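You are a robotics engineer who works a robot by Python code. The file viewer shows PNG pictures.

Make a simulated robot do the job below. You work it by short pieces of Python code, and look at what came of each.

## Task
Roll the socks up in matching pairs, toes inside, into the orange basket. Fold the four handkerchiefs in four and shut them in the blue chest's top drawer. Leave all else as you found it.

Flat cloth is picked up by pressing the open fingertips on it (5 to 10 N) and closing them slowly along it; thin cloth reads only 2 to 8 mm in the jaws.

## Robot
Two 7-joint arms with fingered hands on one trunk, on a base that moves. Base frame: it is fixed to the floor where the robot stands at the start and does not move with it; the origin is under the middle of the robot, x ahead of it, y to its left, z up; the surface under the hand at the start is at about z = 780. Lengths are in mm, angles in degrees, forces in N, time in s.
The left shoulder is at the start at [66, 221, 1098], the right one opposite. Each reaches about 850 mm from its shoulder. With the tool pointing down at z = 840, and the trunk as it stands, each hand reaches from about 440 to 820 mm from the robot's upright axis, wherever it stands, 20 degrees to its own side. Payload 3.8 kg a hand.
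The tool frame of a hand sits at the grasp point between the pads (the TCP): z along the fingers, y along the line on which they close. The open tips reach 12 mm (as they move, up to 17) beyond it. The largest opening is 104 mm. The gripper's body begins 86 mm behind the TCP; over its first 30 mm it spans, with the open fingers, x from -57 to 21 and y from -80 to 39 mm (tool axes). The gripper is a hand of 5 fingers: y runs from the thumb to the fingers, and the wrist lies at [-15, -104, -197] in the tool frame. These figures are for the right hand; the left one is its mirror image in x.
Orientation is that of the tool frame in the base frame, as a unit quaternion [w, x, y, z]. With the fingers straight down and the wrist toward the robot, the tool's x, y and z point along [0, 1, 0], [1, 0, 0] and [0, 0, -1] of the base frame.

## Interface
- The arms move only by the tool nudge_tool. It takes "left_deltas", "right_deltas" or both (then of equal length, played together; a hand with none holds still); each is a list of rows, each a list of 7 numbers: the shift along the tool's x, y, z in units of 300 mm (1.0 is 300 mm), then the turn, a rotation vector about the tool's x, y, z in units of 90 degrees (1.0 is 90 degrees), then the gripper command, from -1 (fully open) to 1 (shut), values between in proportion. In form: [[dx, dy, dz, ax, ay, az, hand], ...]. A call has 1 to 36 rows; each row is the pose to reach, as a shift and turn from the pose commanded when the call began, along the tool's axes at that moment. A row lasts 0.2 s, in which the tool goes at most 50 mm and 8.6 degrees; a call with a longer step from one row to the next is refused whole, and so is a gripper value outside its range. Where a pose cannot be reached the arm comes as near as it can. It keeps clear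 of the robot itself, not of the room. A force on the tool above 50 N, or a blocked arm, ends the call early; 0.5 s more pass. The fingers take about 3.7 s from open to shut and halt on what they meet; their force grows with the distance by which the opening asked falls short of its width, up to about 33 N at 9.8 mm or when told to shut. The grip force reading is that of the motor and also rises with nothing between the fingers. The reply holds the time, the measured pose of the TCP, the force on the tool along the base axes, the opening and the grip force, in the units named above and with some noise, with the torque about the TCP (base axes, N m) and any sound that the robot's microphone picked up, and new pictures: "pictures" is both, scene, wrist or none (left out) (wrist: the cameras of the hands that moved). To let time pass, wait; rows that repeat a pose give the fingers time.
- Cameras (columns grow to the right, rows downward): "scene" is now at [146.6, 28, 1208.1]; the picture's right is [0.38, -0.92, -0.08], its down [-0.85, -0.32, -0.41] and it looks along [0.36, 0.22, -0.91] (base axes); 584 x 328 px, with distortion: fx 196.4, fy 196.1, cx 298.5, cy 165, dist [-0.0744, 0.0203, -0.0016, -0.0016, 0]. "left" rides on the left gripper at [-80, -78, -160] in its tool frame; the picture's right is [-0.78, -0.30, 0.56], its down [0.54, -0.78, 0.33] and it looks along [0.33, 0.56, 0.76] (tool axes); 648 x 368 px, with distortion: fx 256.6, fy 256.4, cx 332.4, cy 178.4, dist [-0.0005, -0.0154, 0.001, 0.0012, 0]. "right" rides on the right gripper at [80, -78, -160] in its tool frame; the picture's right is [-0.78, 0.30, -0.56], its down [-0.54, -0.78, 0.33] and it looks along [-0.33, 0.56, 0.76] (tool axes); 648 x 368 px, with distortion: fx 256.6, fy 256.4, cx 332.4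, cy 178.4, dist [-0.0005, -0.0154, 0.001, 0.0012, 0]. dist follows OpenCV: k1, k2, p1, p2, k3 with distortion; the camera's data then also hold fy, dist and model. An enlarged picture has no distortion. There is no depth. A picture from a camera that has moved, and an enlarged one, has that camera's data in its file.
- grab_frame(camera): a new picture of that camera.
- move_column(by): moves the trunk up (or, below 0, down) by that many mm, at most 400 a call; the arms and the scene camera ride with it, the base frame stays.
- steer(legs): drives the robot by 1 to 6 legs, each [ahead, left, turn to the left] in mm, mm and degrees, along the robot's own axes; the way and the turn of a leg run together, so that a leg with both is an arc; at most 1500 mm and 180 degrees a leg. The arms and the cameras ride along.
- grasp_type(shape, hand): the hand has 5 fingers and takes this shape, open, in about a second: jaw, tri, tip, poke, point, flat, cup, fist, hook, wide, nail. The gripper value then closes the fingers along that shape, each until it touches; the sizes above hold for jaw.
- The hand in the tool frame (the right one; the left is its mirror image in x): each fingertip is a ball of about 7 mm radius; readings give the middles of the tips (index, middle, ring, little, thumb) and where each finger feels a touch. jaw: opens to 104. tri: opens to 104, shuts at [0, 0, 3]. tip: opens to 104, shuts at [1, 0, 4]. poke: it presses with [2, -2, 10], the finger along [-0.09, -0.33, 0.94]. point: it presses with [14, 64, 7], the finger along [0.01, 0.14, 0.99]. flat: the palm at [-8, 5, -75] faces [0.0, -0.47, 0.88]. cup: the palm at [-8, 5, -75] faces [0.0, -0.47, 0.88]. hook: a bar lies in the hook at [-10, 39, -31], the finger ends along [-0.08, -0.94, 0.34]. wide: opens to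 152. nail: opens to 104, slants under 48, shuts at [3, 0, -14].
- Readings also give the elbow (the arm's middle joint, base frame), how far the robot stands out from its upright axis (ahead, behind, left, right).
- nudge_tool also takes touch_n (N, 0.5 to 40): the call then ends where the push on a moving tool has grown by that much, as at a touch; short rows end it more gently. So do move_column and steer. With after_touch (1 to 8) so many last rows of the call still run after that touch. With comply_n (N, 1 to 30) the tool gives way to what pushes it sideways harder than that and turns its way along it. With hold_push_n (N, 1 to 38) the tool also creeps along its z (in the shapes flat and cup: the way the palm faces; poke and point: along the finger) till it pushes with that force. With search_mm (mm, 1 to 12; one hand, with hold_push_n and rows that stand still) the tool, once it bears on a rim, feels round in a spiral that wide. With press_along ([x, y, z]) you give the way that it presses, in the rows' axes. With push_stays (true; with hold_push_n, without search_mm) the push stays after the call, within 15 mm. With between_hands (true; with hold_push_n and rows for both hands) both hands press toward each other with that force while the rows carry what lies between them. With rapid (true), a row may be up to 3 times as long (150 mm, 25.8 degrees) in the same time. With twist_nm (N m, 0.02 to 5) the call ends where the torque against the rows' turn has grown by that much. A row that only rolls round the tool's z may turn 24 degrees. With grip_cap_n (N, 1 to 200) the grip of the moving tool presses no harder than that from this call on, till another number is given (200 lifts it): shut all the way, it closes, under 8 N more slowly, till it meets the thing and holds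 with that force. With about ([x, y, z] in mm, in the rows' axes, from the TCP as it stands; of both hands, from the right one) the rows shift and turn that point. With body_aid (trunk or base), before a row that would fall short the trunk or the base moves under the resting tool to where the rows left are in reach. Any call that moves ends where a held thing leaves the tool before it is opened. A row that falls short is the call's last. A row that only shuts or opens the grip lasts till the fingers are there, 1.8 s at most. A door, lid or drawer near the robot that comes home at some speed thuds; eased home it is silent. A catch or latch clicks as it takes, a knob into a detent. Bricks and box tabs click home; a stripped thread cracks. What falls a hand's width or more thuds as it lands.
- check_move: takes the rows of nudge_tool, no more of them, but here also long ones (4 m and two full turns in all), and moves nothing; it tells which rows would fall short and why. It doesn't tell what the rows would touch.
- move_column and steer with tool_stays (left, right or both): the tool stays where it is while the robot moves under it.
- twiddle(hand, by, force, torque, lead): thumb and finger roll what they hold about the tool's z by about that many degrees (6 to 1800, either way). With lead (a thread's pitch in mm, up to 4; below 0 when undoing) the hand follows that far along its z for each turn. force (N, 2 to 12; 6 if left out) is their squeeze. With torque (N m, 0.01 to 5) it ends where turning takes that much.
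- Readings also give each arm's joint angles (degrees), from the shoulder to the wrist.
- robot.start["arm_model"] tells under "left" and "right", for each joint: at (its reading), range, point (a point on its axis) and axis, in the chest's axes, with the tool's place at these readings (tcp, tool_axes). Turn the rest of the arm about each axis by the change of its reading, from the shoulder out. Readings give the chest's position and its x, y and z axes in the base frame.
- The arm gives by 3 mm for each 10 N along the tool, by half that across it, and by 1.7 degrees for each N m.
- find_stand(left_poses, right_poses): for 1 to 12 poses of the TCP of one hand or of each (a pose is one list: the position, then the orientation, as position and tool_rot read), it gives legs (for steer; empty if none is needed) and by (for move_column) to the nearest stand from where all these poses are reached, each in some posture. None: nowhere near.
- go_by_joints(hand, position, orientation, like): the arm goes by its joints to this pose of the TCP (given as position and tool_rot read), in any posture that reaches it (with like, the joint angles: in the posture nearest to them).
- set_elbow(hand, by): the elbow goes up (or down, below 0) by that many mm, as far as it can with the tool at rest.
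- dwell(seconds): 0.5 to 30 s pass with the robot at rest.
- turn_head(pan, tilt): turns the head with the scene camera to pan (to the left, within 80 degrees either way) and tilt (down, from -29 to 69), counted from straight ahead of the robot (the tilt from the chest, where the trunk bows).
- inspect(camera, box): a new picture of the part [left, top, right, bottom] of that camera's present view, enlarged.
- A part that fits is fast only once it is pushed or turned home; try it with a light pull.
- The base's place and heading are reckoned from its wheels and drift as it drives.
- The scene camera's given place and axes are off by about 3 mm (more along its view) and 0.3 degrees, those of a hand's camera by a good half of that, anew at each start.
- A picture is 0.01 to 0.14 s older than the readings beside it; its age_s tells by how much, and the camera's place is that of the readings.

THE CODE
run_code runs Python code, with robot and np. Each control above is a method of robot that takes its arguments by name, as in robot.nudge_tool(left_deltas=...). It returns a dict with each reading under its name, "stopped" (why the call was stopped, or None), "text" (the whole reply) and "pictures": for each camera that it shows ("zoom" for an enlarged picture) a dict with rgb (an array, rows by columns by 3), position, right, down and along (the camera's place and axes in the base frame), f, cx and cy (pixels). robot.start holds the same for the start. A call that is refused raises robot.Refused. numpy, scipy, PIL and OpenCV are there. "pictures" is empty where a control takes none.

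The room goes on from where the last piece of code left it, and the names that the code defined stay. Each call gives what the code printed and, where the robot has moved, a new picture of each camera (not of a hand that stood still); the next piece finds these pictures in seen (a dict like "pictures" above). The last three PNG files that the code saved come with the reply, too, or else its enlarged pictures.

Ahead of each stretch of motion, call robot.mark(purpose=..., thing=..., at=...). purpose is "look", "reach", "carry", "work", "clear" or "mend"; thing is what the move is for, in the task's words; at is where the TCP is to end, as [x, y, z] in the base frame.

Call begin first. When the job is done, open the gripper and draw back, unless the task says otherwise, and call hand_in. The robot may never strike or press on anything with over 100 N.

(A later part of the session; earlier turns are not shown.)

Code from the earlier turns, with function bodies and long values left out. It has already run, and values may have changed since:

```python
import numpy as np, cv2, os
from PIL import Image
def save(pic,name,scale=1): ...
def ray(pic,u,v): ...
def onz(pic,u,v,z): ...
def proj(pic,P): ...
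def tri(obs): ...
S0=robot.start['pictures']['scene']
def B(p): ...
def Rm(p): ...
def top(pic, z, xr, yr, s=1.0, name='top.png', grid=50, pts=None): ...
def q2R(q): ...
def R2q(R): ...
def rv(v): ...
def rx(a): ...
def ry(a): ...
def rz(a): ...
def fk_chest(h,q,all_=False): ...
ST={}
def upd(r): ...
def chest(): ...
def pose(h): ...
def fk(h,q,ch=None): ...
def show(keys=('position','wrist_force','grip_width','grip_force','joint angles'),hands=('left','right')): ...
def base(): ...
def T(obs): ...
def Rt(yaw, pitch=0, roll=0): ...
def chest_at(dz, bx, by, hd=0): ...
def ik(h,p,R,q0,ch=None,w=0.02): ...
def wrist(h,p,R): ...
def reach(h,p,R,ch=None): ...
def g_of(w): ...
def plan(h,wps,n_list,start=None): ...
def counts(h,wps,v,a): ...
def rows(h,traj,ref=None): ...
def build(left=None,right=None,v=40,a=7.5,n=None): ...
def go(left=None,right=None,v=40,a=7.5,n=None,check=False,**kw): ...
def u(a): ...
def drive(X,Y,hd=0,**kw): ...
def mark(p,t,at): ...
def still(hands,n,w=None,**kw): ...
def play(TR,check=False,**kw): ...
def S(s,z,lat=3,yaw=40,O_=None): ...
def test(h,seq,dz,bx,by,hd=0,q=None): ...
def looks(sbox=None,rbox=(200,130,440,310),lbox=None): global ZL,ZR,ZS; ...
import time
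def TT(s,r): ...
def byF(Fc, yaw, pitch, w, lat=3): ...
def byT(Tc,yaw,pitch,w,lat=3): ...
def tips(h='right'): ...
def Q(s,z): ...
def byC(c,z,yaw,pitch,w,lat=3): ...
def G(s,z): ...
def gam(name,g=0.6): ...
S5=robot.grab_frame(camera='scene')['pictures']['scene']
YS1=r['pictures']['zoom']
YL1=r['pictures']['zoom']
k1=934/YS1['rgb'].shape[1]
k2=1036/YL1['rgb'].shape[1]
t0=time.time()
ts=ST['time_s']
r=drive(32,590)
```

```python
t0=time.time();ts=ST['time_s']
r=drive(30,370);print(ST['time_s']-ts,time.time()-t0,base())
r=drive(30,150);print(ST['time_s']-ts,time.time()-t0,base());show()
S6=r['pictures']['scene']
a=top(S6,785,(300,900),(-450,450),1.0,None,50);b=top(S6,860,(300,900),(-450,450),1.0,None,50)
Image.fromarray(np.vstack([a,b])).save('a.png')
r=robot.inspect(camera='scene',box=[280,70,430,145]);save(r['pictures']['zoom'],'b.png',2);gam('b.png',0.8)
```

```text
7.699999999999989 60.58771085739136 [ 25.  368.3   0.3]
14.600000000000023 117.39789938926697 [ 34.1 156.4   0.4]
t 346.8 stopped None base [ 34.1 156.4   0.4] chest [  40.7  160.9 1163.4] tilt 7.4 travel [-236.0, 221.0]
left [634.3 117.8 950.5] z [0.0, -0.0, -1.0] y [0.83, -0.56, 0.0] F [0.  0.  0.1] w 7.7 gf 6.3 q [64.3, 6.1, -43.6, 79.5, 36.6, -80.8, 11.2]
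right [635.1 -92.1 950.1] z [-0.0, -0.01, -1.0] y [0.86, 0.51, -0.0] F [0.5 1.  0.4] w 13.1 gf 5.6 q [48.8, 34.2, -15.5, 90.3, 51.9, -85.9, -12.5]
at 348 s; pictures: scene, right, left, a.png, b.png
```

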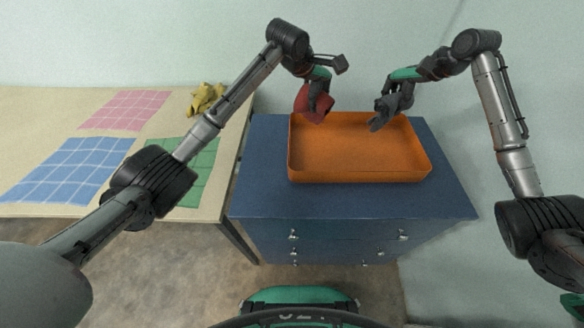

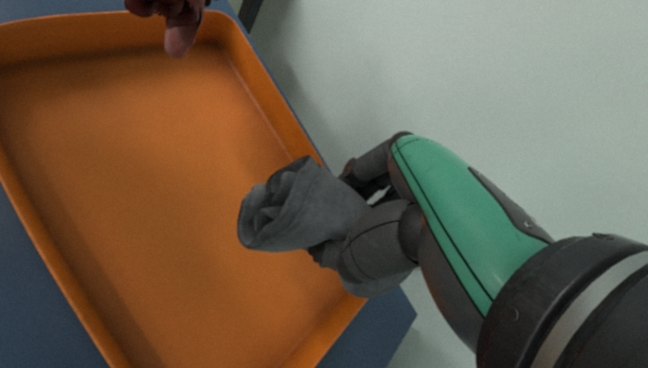

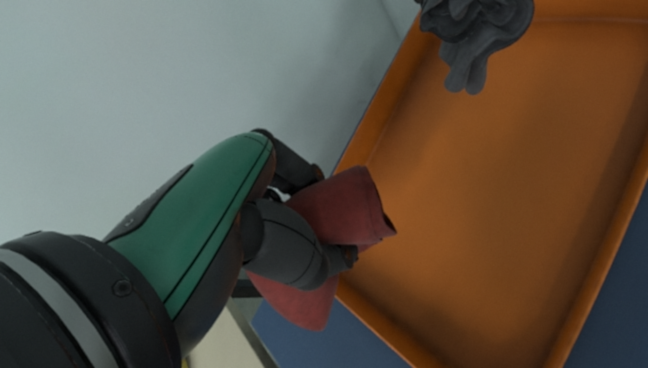

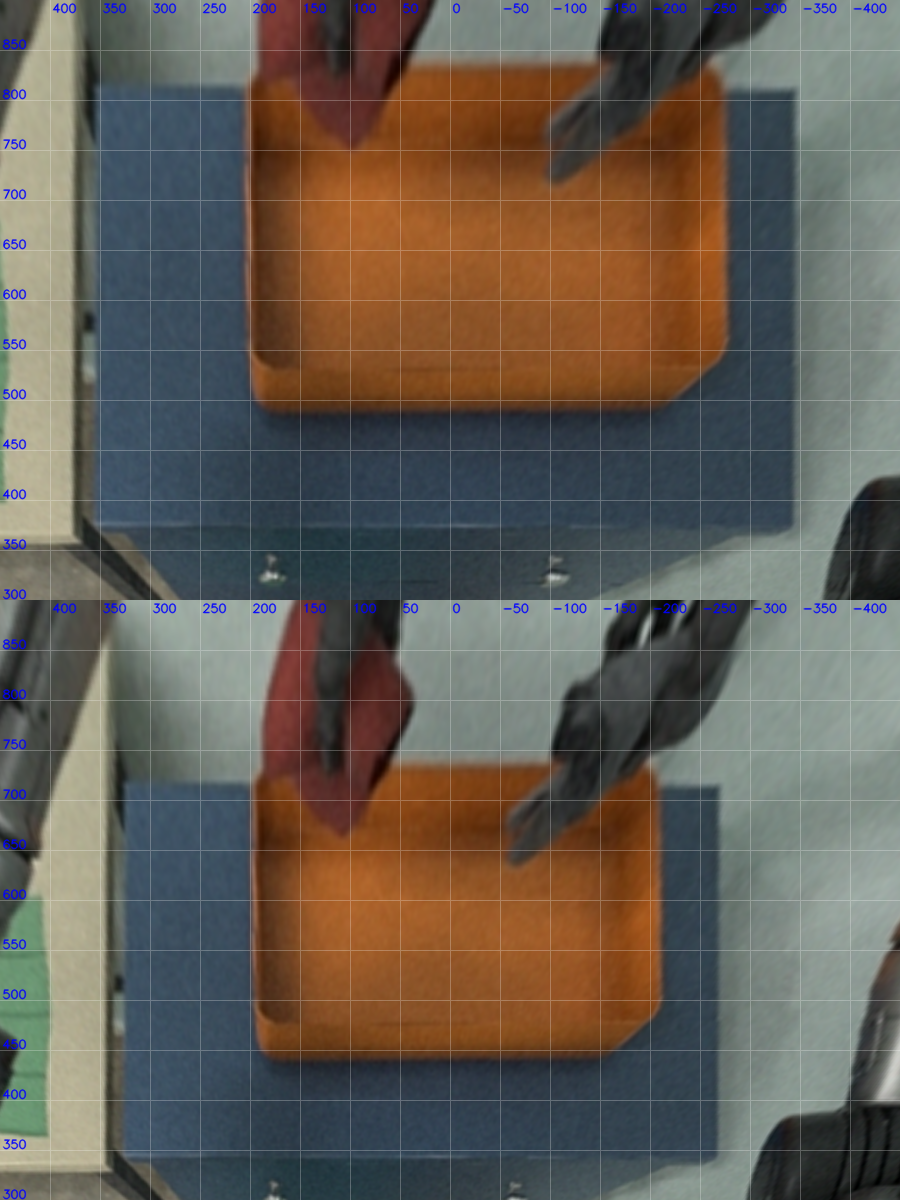

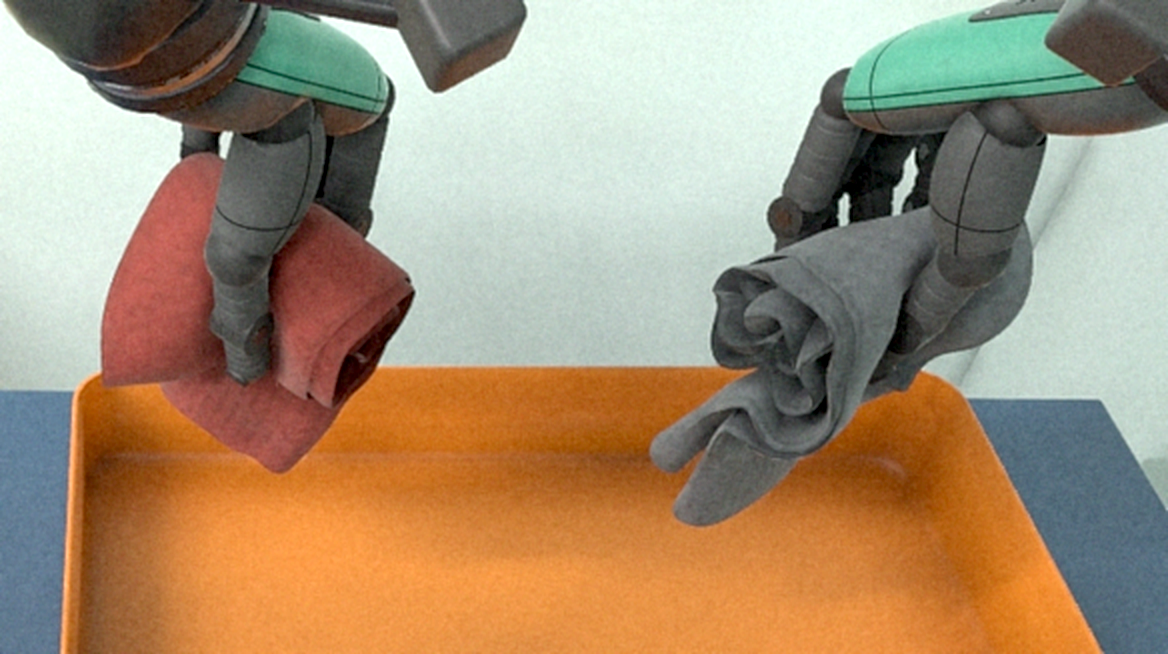

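```python
pl=np.array([630,95,0.]);pr=np.array([615,-100,0.]);yl=u(-35);yr=u(30)
WL=[(pl-yl*28+[0,0,862],Rt(-35),0),(pl-yl*22+[0,0,840],Rt(-35),0),(pl-yl*4+[0,0,818],Rt(-35,-5),0),(pl+[0,0,806],Rt(-35,-10),0)]
WR=[(pr+yr*24+[0,0,866],Rt(30,0),0),(pr+yr*18+[0,0,846],Rt(30,5),0),(pr+yr*0+[0,0,826],Rt(30,18),0),(pr+yr*6+[0,0,813],Rt(30,30),0)]
go(left=WL,right=WR,n=[4,2,3,2]);show()
r=robot.inspect(camera='scene',box=[280,110,430,190]);save(r['pictures']['zoom'],'b.png',2);gam('b.png',0.8)
print(Rm(ST['right_elbow']))
```

```text
t 351.9 stopped None base [ 34.1 156.3   0.4] chest [  40.4  159.3 1163.3] tilt 7.4 travel [-236.0, 221.0]
left [629.2  93.8 807.7] z [0.14, -0.1, -0.98] y [0.81, -0.56, 0.17] F [-0.6  0.   2.1] w 7.6 gf 6.6 q [47.6, 8.2, -48.7, 78.3, 25.4, -54.3, 12.1]
right [619.4 -98.3 812.9] z [-0.43, -0.25, -0.87] y [0.75, 0.43, -0.5] F [0.3 0.8 0.5] w 12.5 gf 6.2 q [58.3, 23.7, -31.7, 59.6, 41.3, -92.8, -17.0]
[ 311.2 -162.1 1004.9]
at 352 s; pictures: scene, right, left, b.png
```

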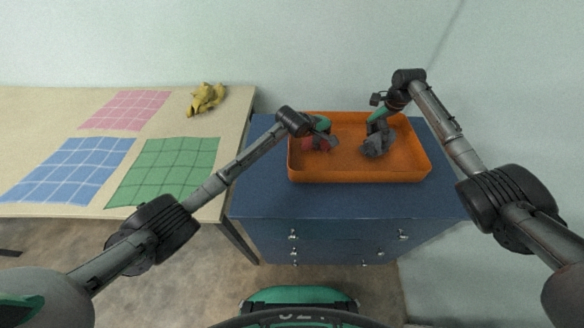

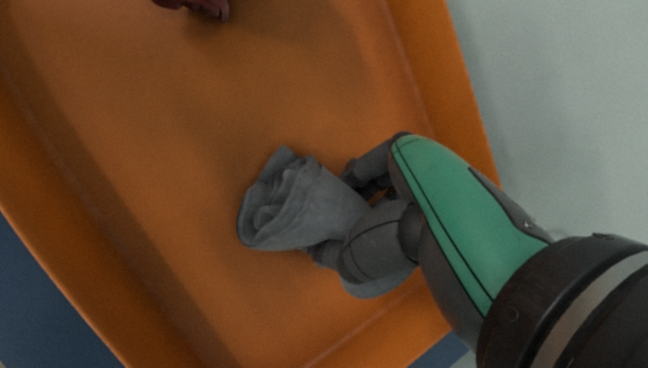

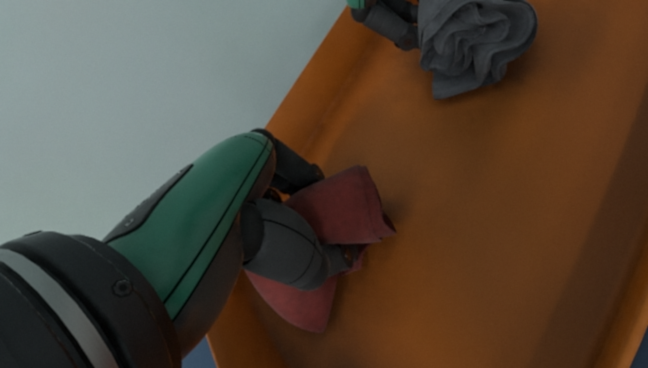

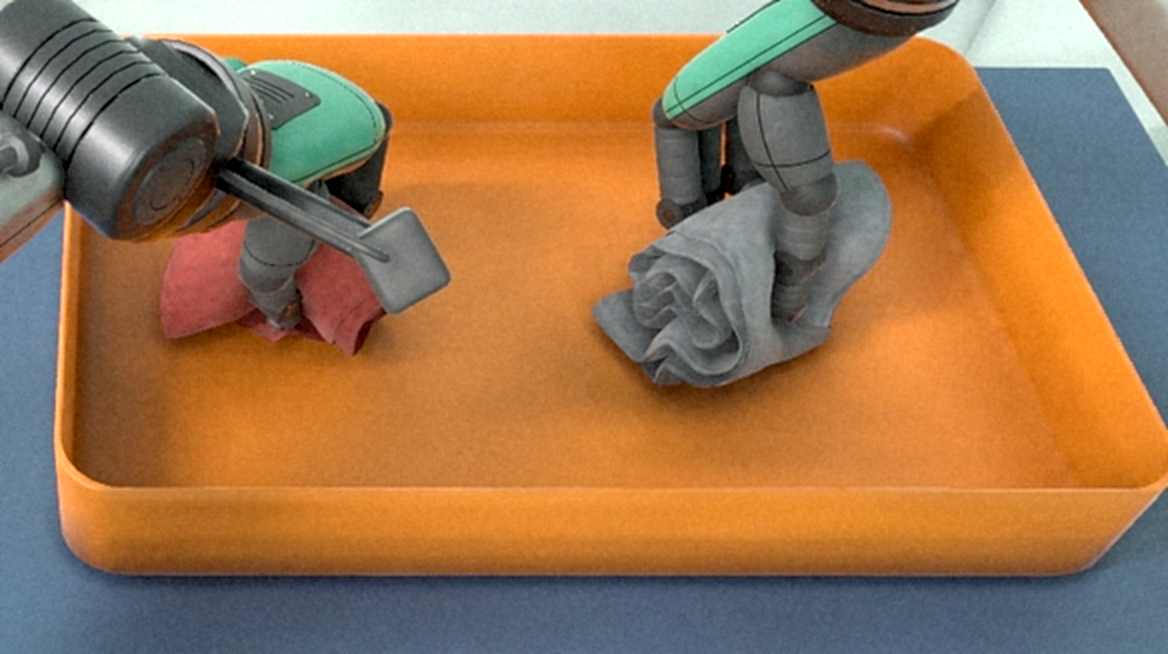

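```python
mark('clear','sock rolls',[600,100,930])
WL=[(pl+[0,0,811],Rt(-35,-6),50),(pl+[0,0,814],Rt(-35,0),92),(pl+[0,0,870],Rt(-35,0),92),(pl+[-10,20,925],Rt(-35,0),92)]
WR=[(pr+yr*6+[0,0,817],Rt(30,20),50),(pr+yr*6+[0,0,819],Rt(30,8),92),(pr+yr*6+[0,0,874],Rt(30,0),92),(pr+[-10,-10,925],Rt(30,0),92)]
go(left=WL,right=WR,n=[7,8,3,2],grip_cap_n=200);show()
r=robot.inspect(camera='scene',box=[280,110,430,190]);save(r['pictures']['zoom'],'b.png',2);gam('b.png',0.8)
looks(None,rbox=(150,0,420,340),lbox=(280,0,560,350));gam('r.png',0.7);gam('l.png',0.7)
```

```text
t 356.5 stopped None base [ 34.1 156.3   0.4] chest [  40.8  159.6 1163.1] tilt 7.4 travel [-236.0, 221.0]
left [620.6 115.1 923. ] z [0.0, -0.0, -1.0] y [0.82, -0.58, 0.0] F [0.  0.  0.7] w 93.9 gf 0.0 q [60.4, 7.7, -45.0, 82.8, 35.7, -79.0, 11.9]
right [ 604.7 -109.6  924.3] z [0.0, 0.0, -1.0] y [0.87, 0.5, 0.0] F [0.1 0.7 0.2] w 92.2 gf 0.0 q [39.5, 38.6, -11.7, 97.5, 54.0, -83.3, -11.8]
at 356 s; pictures: scene, right, left, b.png, r.png, l.png
```

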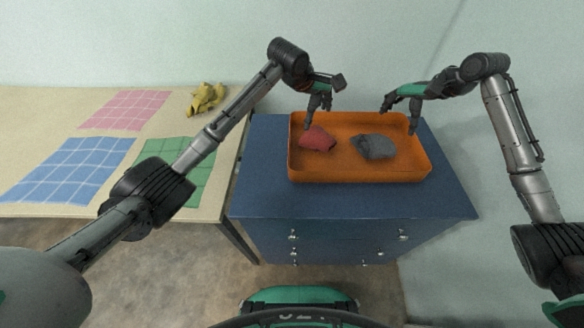

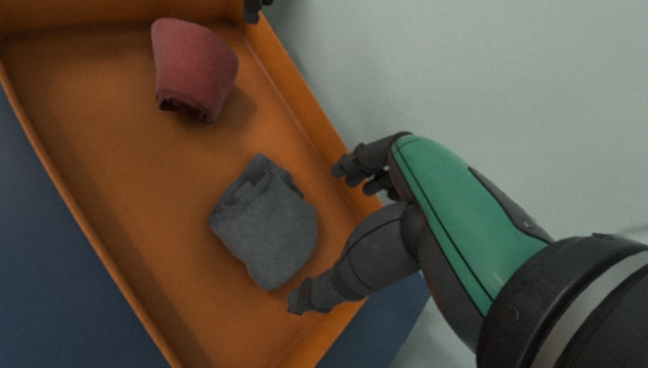

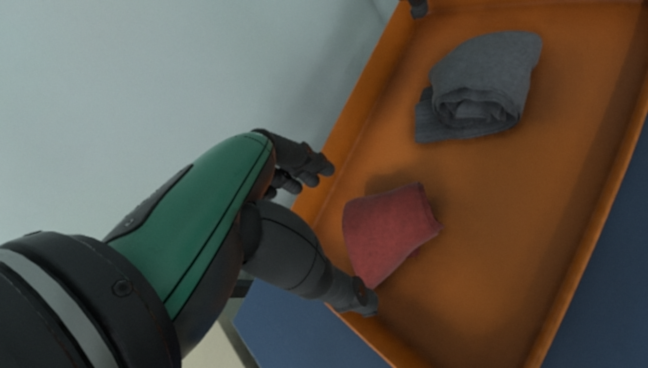

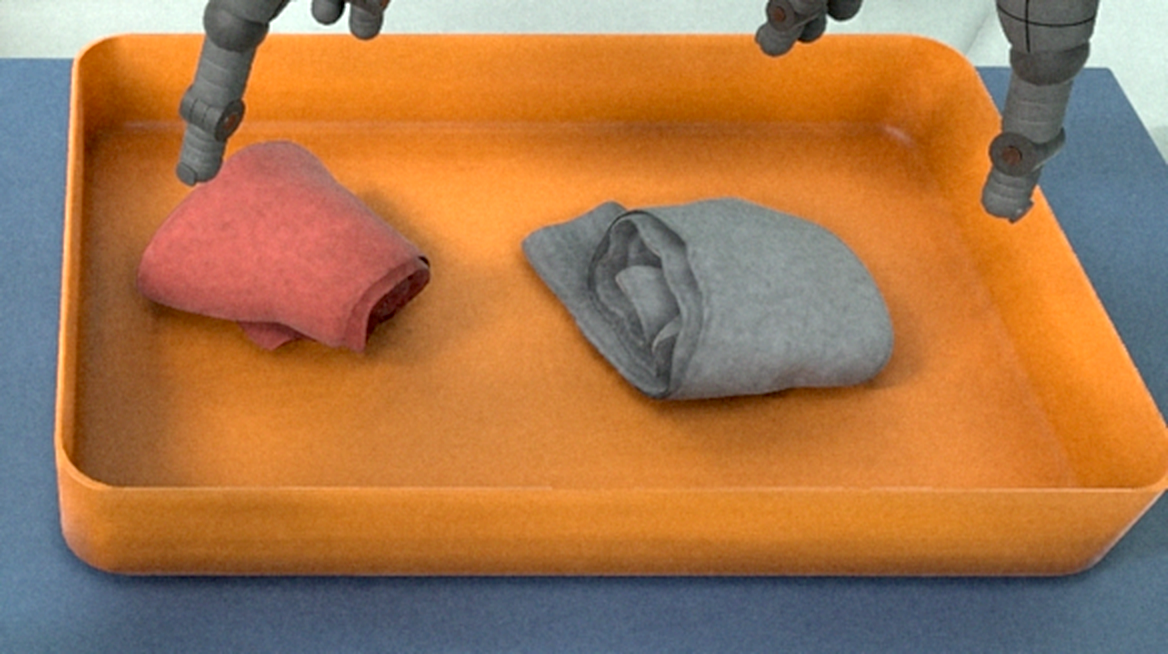

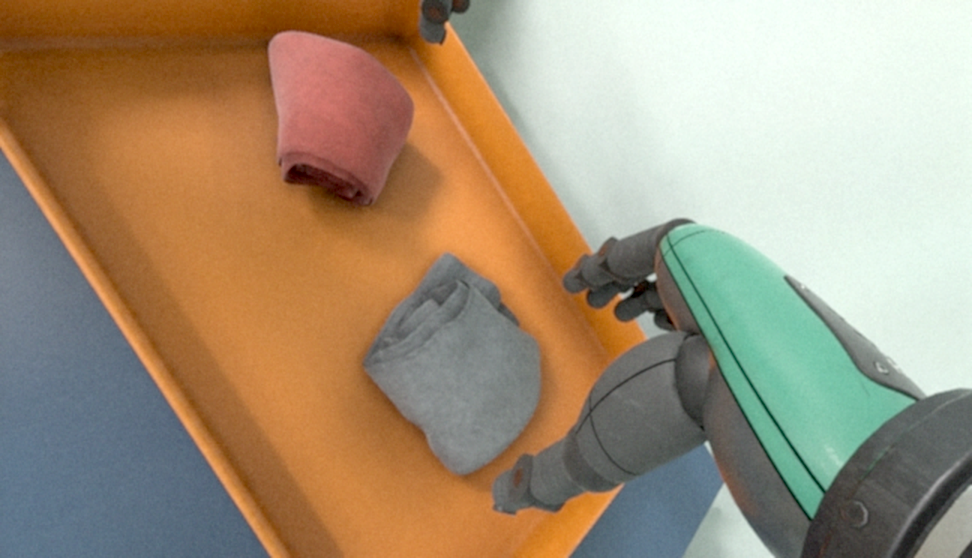

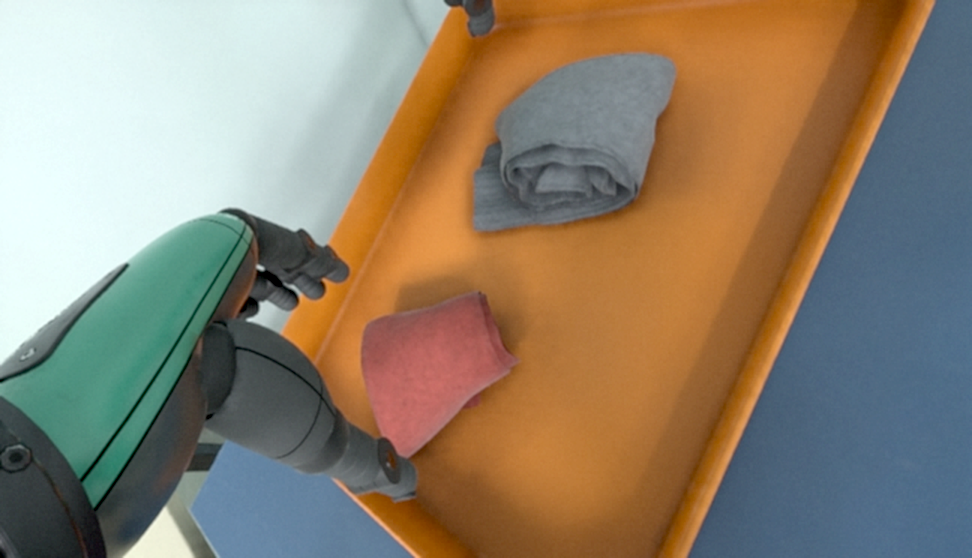

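```python
looks((270,215,490,290),rbox=(135,60,245,135),lbox=(405,65,545,155));gam('r.png',0.55);gam('l.png',0.75);gam('s.png',0.8)
S7=seen['scene']
print('knobL',T([(S0,249.5,173),(S7,292.5,235.5)]),'knobR',T([(S0,366,174.5),(S7,403,237.5)]))
print('2nd',T([(S0,265,192),(S7,293.5,253)]),T([(S0,353,194),(S7,380,253.5)]))
```

```text
knobL (array([362.4, 181.6, 669.9]), [1.0, 1.0]) knobR (array([ 352.5, -156.8,  692.8]), [3.8, 3.8])
2nd (array([359.9, 181.9, 467.4]), [2.2, 2.2]) (array([ 355.9, -157.9,  483.3]), [4.9, 4.9])
at 356 s; pictures: r.png, l.png, s.png
```

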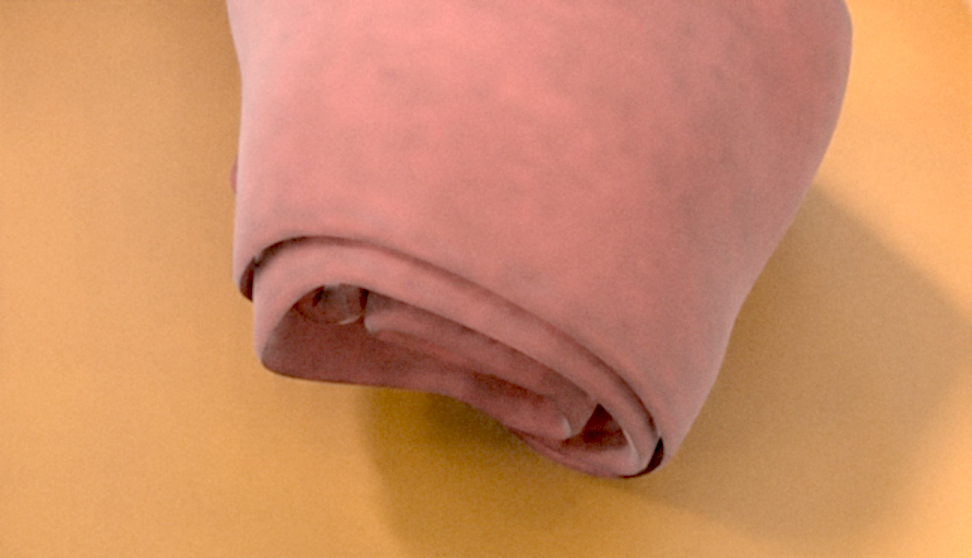

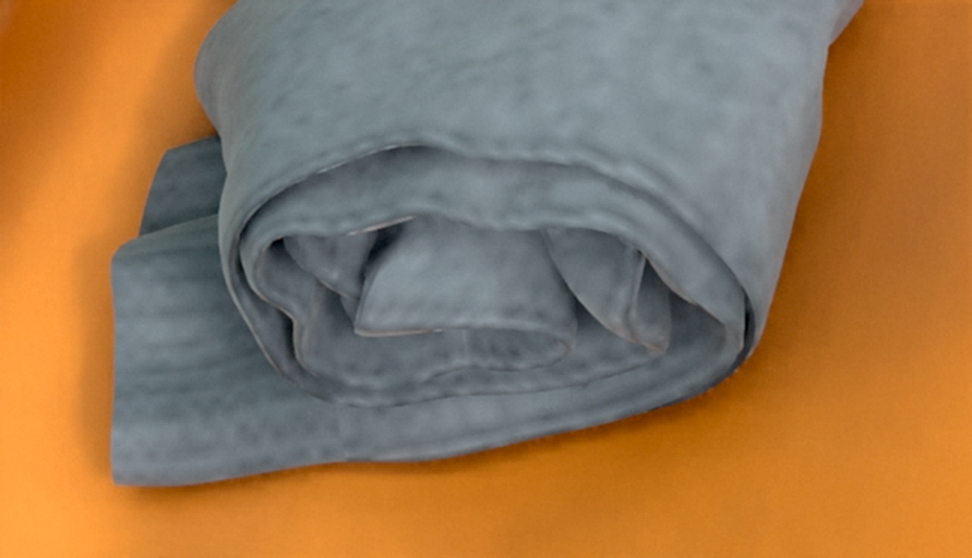

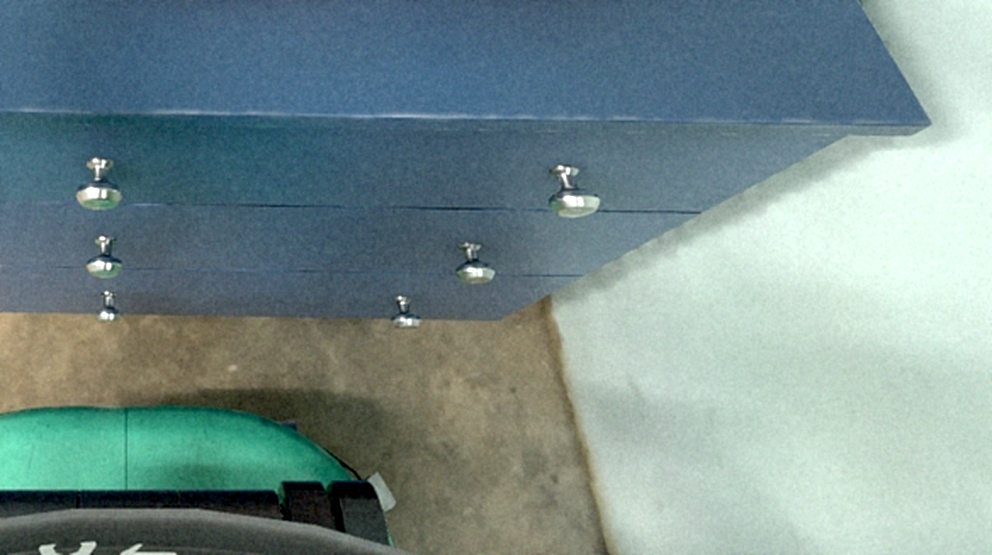

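```python
KN=np.array([358,-158,678.])
mark('reach','top drawer knob',KN)
t0=time.time();ts=ST['time_s']
drive(-270,156);print(ST['time_s']-ts,time.time()-t0,base())
RK=Rt(-90,0,60);print(RK.round(2).tolist())
W=[([300,-125,880],Rt(-30,0,25),60),([285,-155,740],RK,50)]
go(right=W,v=35,check=True)
print(ik('right',KN,RK,ST['right_joint angles']),ik('right',KN-[290,0,0],RK,ST['right_joint angles']))
```

```text
2.5 2.006272792816162 [-265.9  160.8    0.8]
[[0.5, 0.0, 0.87], [0.0, -1.0, 0.0], [0.87, 0.0, -0.5]]
19 rows: ['every row is in reach']
(array([ 22.7,  14.2, -23.5,  62.3, -53.7, -52.3, 165.5]), np.float64(0.05041314023760032), np.float64(0.030115812641132358), array([-116.8, -121.6,  889.7])) (array([-35.6,   2.5,  -2.8, 109. , -81. , -41.6, 171. ]), np.float64(0.09152810490948186), np.float64(0.09328548636766709), array([-396.6,  -76.9,  924.6]))
at 359 s; pictures: scene, right, left
```

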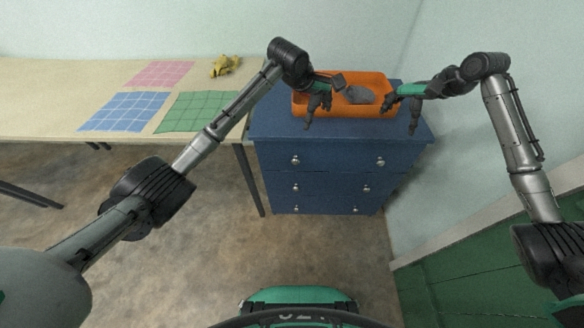

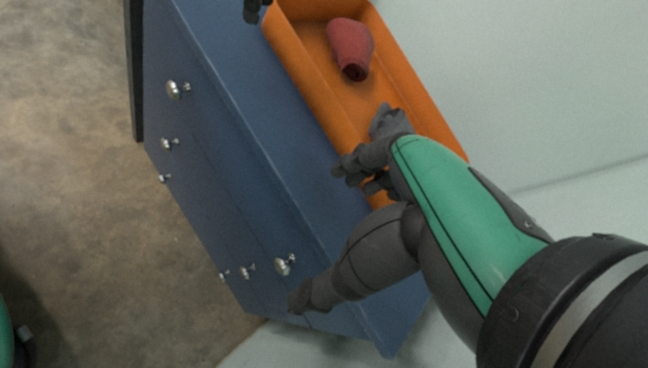

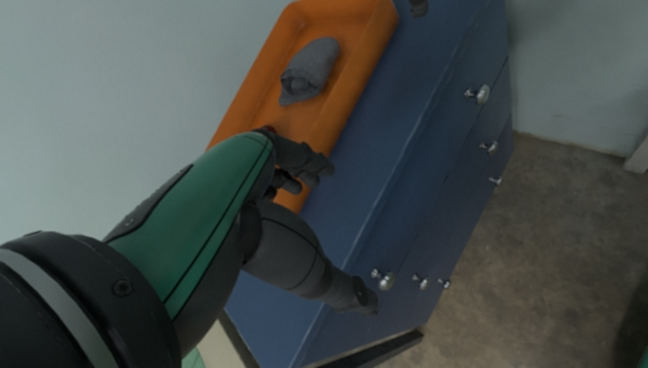

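```python
S8,L8,R8=seen['scene'],seen['left'],seen['right']
r=robot.inspect(camera='right',box=[260,245,310,290]);ZR=r['pictures']['zoom'];save(ZR,'r.png',1.0)
r=robot.inspect(camera='left',box=[455,75,505,115]);ZL=r['pictures']['zoom'];save(ZL,'l.png',1.0)
r=robot.inspect(camera='scene',box=[245,130,445,230]);ZS=r['pictures']['zoom'];save(ZS,'s.png',2.0)
print(ZR['rgb'].shape,ZL['rgb'].shape)
print('R head',T([(S8,381,161.5),(R8,282,266.5),(L8,483,95)]),'base',T([(R8,292.5,258.5),(L8,468,93)]))
print('L head',T([(S8,295,160.5),(R8,173,89.5),(L8,387,281)]),'base',T([(R8,187.5,87.5),(L8,375,273)]))
print('top corner R',T([(S8,435,142),(R8,388,359)]))
for nm,h,p,R in[('R inv',  'right',KN,Rt(90,0,-75)),('R hs','right',KN,Rt(-90,0,60)),('R hs yaw','right',KN,rz(20)@Rt(-90,0,60)),('L inv','left',KN+[0,339,0],Rt(-90,0,80)),('L nat','left',KN+[0,339,0],Rt(0,-80)),('R nat','right',KN,Rt(0,-80))]:
    print(nm,ik(h,p,R,ST[h+'_joint angles']),ik(h,p-[290,0,0],R,ST[h+'_joint angles']))
```

```text
(372, 648, 3) (372, 648, 3)
R head (array([ 360. , -163.4,  672.4]), [2.3, 0.5, 2.0]) base (array([ 385.6, -164.8,  667.3]), [0.3, 0.3])
L head (array([362. , 181.2, 669.1]), [1.3, 1.2, 1.2]) base (array([386. , 181.3, 667.2]), [0.9, 0.9])
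top corner R (array([ 384. , -349.2,  765.8]), [2.8, 2.8])
R inv (array([ 38.7,  38.1, -57.6,  39.5,   2.5,  45.1, -34.5]), np.float64(0.038755682566697994), np.float64(0.020487034659663596), array([ -75.9, -221.5,  957.3])) (array([-33.2,  57.1, -16.5,  92.8,  15.6,  42.4, -63.6]), np.float64(0.02464579160115284), np.float64(0.010679893200441404), array([-301.9, -304.8, 1013.9]))
R hs (array([ 22.7,  14.2, -23.5,  62.3, -53.7, -52.3, 165.5]), np.float64(0.05041314023760032), np.float64(0.030115812641132358), array([-116.8, -121.6,  889.7])) (array([-35.6,   2.5,  -2.8, 109. , -81. , -41.6, 171. ]), np.float64(0.09152810490948186), np.float64(0.09328548636766709), array([-396.6,  -76.9,  924.6]))
R hs yaw (array([ 14.3,  11.1,  -3.9,  68.1, 127.8,  21.7, -37.9]), np.float64(0.019745307653250978), np.float64(0.019817871276120634), array([-154.4, -116.3,  877.1])) (array([-37.7,  -7.2,  14.3, 109.4,  67.4,   4.5,  10.9]), np.float64(0.012839923162787134), np.float64(0.010032393206508264), array([-405.2,  -36.7,  932.5]))
L inv (array([ 32. ,   8.7, -46.1,  47.9,  -0. ,  21.4, -60.3]), np.float64(0.01784861277020694), np.float64(0.012782687087189624), array([-86.2, 404.4, 901.7])) (array([  44. ,   35.2, -119.5,   97.7,  -78.6,  -63.9,   43.5]), np.float64(0.0336188033406703), np.float64(0.013541636564449415), array([-89. , 528.7, 946.3]))
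L nat (array([ 36.7, -15. , -10.4,  11. ,  10.8,  66.2, -16.9]), np.float64(27.43792320339527), np.float64(10.470959113273738), array([-62.1, 301.3, 928. ])) (array([  27.5,    6.2, -115.4,   51.5,  -79.2, -114. ,  135.8]), np.float64(0.01664299818888645), np.float64(0.013307311796262482), array([-137.5,  385.6,  878.7]))
R nat (array([ 36.5,  12.8, -29.1,  11. ,  30.6,  70.8,   6. ]), np.float64(18.387309605680535), np.float64(7.349247541102353), array([ -55.8, -110.9,  919.5])) (array([-16.6,  23.5, -16.6,  60.9,  29.4,  84. ,  -2.5]), np.float64(0.016634072765204032), np.float64(0.012670831138342052), array([-301.6, -172.8,  898.8]))
at 359 s; pictures: r.png, l.png, s.png
```

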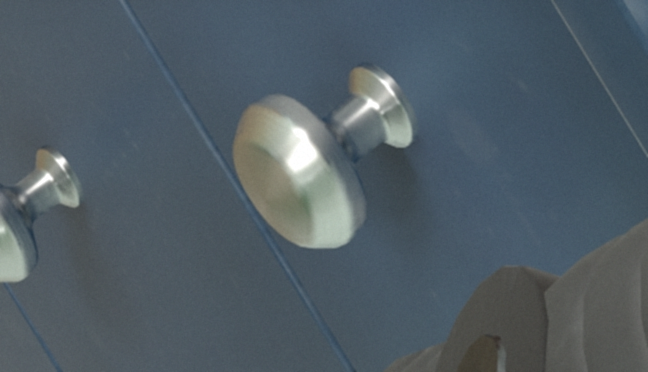

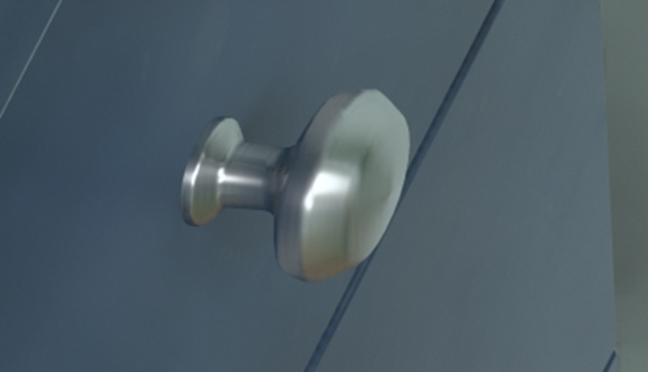

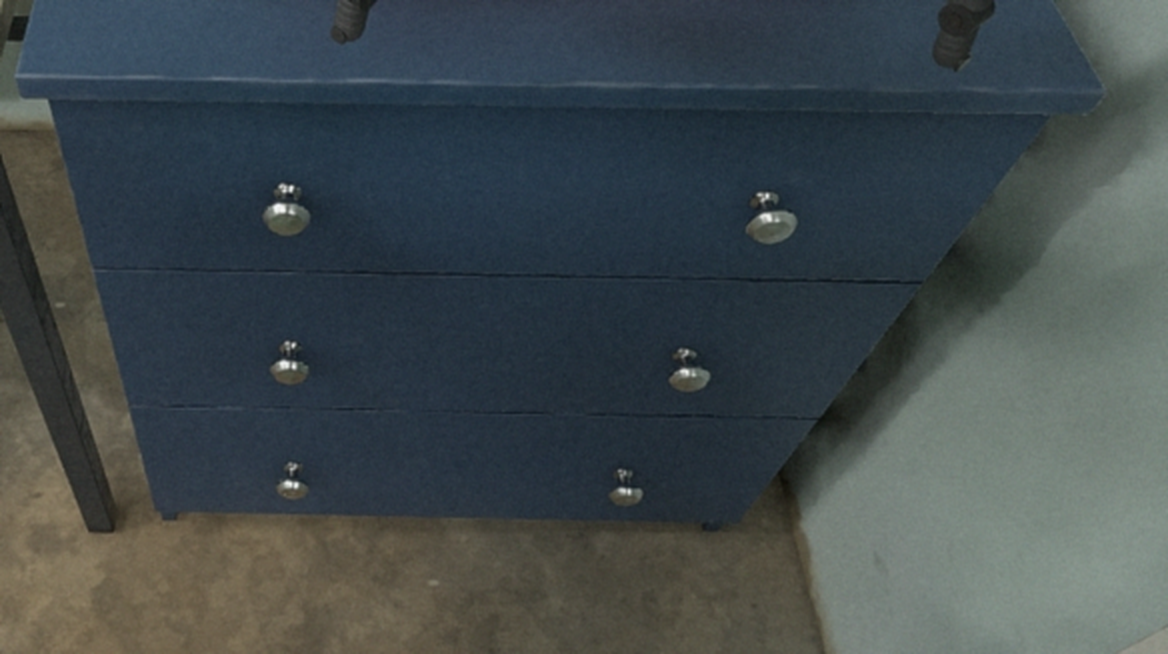

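```python
RK=Rt(-90,0,42);KG=np.array([369,-164,671.])
W=[([295,-130,860],Rt(-30,0,18),70),(KG-RK[:,2]*70,RK,56),(KG-RK[:,2]*25,RK,56)]
go(right=W+[(KG,RK,56),(KG-[290,0,0],RK,56)],v=35,check=True)
go(right=W,v=35);show(hands=['right'])
looks((340,130,430,190),rbox=(240,150,420,320))
```

```text
30 rows: ['every row is in reach']
t 363.4 stopped None base [-265.5  160.9    0.8] chest [-260.5  157.5 1163. ] tilt 7.4 travel [-236.0, 221.0]
right [ 353.8 -163.6  688.8] z [0.67, 0.0, -0.74] y [0.0, -1.0, -0.0] F [0.2 1.2 0. ] w 55.4 gf 0.0 q [24.1, 12.8, -16.7, 70.2, -35.3, -62.1, 132.9]
at 363 s; pictures: scene, right, s.png, r.png
```

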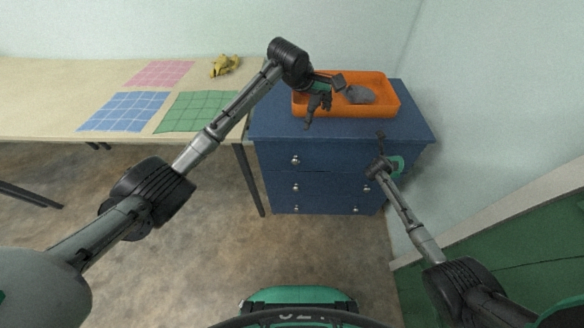

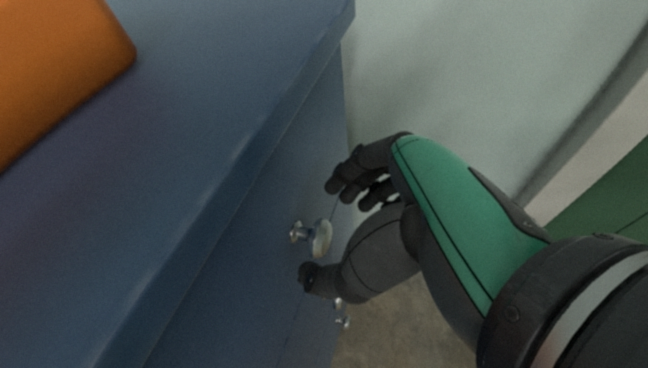

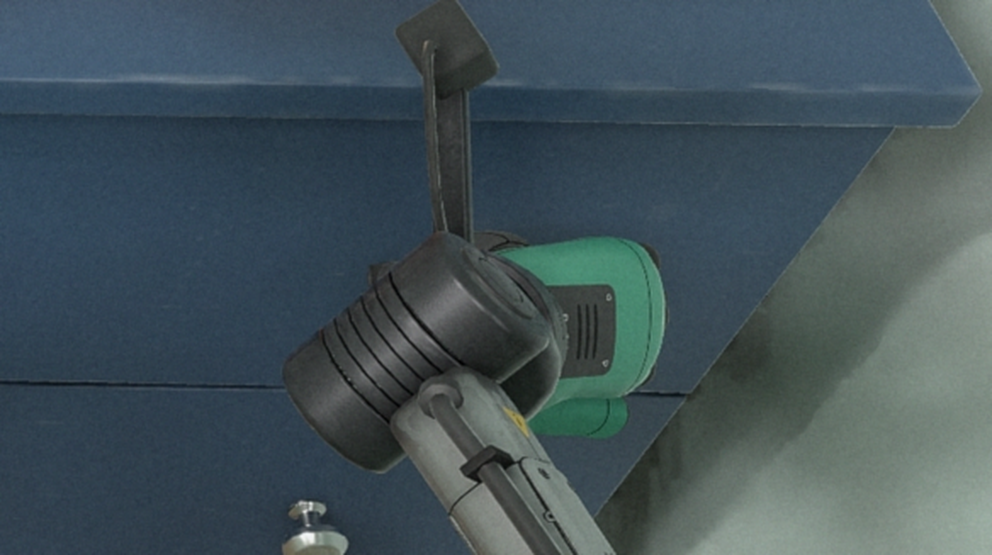

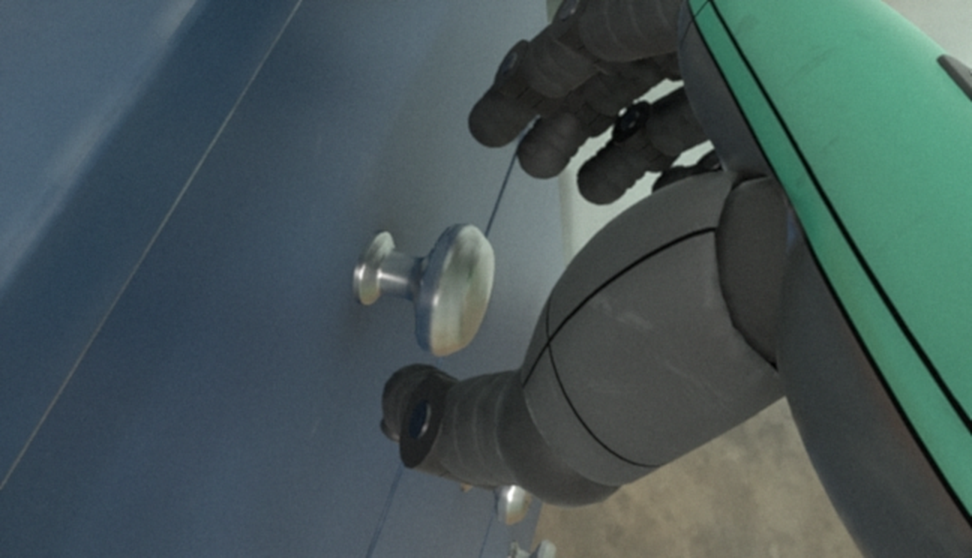

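```python
R9=seen['right']
hb=T([(R9,294,232),(R8,292.5,258.5),(L8,468,93)]);hh=T([(R9,320.5,238),(R8,283,266),(L8,482,95)])
print(hb,hh)
stem=np.array([0.45*hb[0][0]+0.55*hh[0][0]+2,(hb[0][1]+hh[0][1])/2,(hb[0][2]+hh[0][2])/2]);KG=stem-RK@np.array([2,0,4.]);print(stem,KG)
go(right=[(KG,RK,52)],v=6,touch_n=5);show(hands=['right'])
go(right=[(None,None,0)],n=[10],grip_cap_n=22);show(hands=['right']);print(tips())
looks(None,rbox=(240,150,420,320))
```

```text
(array([ 386. , -164.1,  667.2]), [1.5, 0.9, 0.7]) (array([ 363.1, -163.9,  667.6]), [0.7, 1.0, 0.4])
[ 375.4 -164.   667.4] [ 371.3 -164.   669. ]
t 364.8 stopped None base [-265.6  160.9    0.8] chest [-260.6  157.5 1163.1] tilt 7.4 travel [-236.0, 221.0]
right [ 371.6 -164.9  669.1] z [0.67, -0.01, -0.74] y [-0.01, -1.0, 0.0] F [0.4 0.6 0.2] w 52.0 gf 0.1 q [29.3, 10.7, -17.3, 59.1, -38.0, -58.0, 137.0]
  >> ['right_touch: [-, [-10.6, 13.9, 3.6], [-23.8, 9.2, 6.5], -, -]']
t 368.8 stopped None base [-265.5  160.9    0.8] chest [-260.7  157.  1163.1] tilt 7.4 travel [-236.0, 221.0]
right [ 371.8 -167.6  669.6] z [0.67, -0.01, -0.75] y [-0.01, -1.0, 0.0] F [ 2.5 -5.1  1.1] w 5.7 gf 21.9 q [29.5, 10.8, -17.3, 59.0, -38.0, -58.2, 136.8]
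[[ 380.3 -169.3  670.8]
 [ 366.2 -185.   658.2]
 [ 351.6 -177.2  649.8]
 [ 331.9 -170.6  650.3]
 [ 378.5 -160.7  673.7]]
at 369 s; pictures: scene, right, r.png
```

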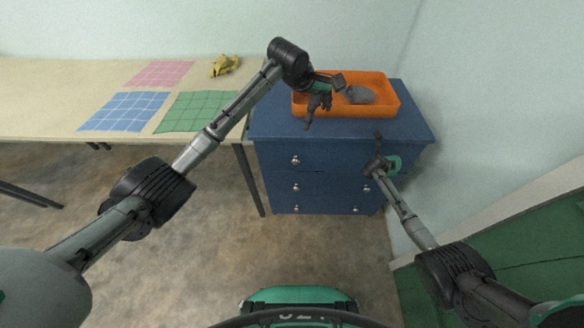

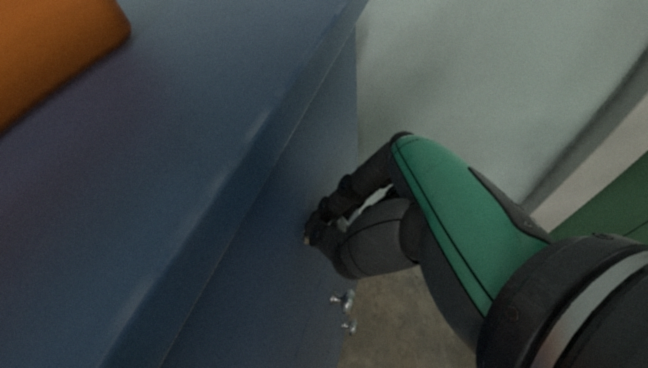

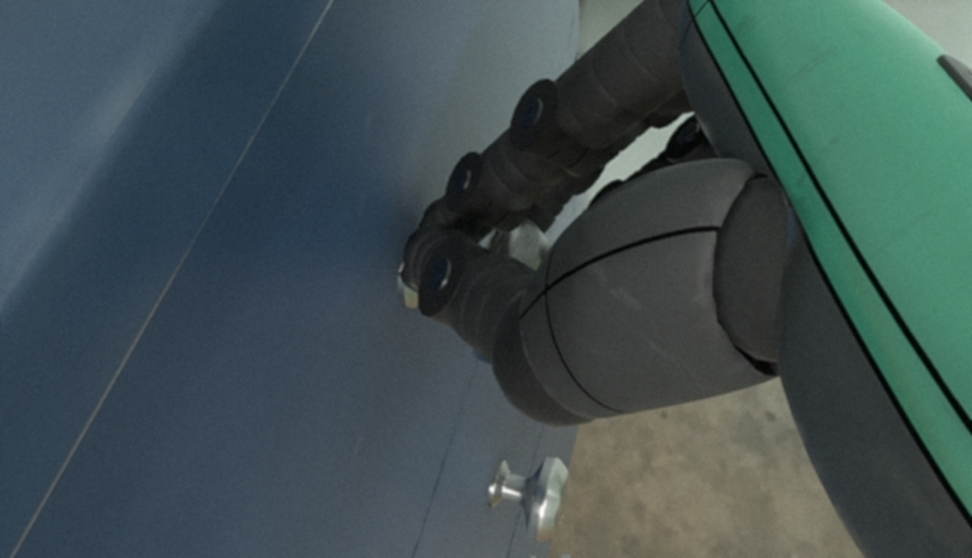

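```python
p,R=pose('right')
mark('work','top drawer',p-[290,0,0])
go(right=[(p-[50,0,0],R,0)],v=8,comply_n=6);show(hands=['right'])
```

```text
>> ['right_touch: [-, [-11.3, 13.2, 3.6], [-23.4, 9.3, 6.3], -, -]']
t 370.7 stopped None base [-265.6  160.9    0.8] chest [-260.8  157.5 1163.1] tilt 7.4 travel [-236.0, 221.0]
right [ 321.9 -168.5  669.8] z [0.67, 0.0, -0.75] y [0.01, -1.0, 0.01] F [ 3.4 -2.5  2.9] w 5.4 gf 22.4 q [17.9, 13.8, -15.8, 74.6, -36.8, -61.0, 134.2]
at 371 s; pictures: scene, right
```

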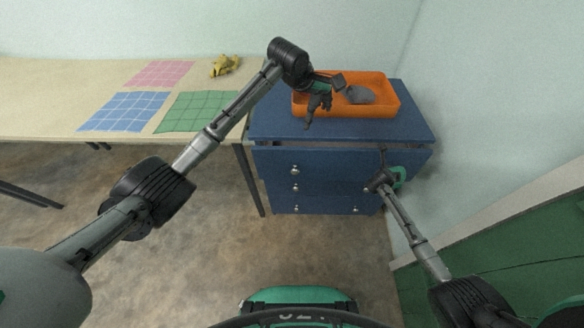

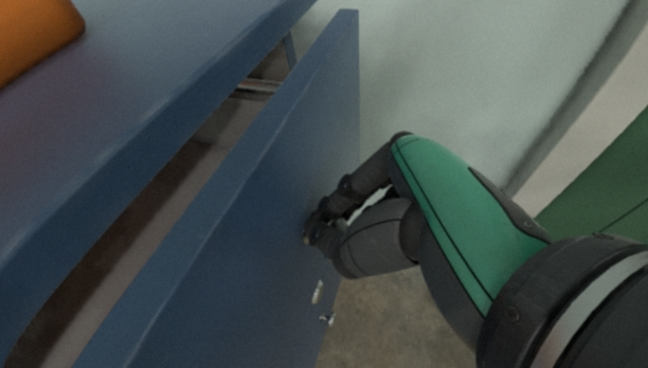

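```python
p,R=pose('right')
go(right=[(p-[170,0,0],R,0)],v=20,comply_n=6);show(hands=['right'])
p,R=pose('right')
go(right=[(p-[80,0,0],R,0)],v=6,touch_n=8);show(hands=['right'])
looks((200,120,500,300),rbox=None)
```

```text
>> ['right_touch: [-, [-10.3, 13.8, 4.5], [-23.0, 8.0, 6.5], -, -]']
t 372.9 stopped None base [-265.6  160.9    0.8] chest [-261.1  157.4 1163.1] tilt 7.4 travel [-236.0, 221.0]
right [ 151.3 -169.2  669.7] z [0.67, 0.01, -0.75] y [0.02, -1.0, 0.0] F [ 1.  -2.3  3.2] w 5.4 gf 22.1 q [-15.9, 18.2, -10.9, 106.9, -41.9, -63.5, 138.1]
  >> ['right_touch: [-, [-11.4, 13.5, 3.7], [-23.0, 8.9, 6.1], -, -]']
t 376.5 stopped None base [-265.6  160.9    0.8] chest [-260.5  157.4 1163.1] tilt 7.4 travel [-236.0, 221.0]
right [  72.2 -168.8  669.5] z [0.67, 0.01, -0.75] y [0.01, -1.0, 0.01] F [ 4.2 -4.   3.2] w 5.4 gf 21.3 q [-31.0, 20.2, -10.1, 115.8, -47.4, -62.1, 145.5]
at 377 s; pictures: scene, right, s.png
```

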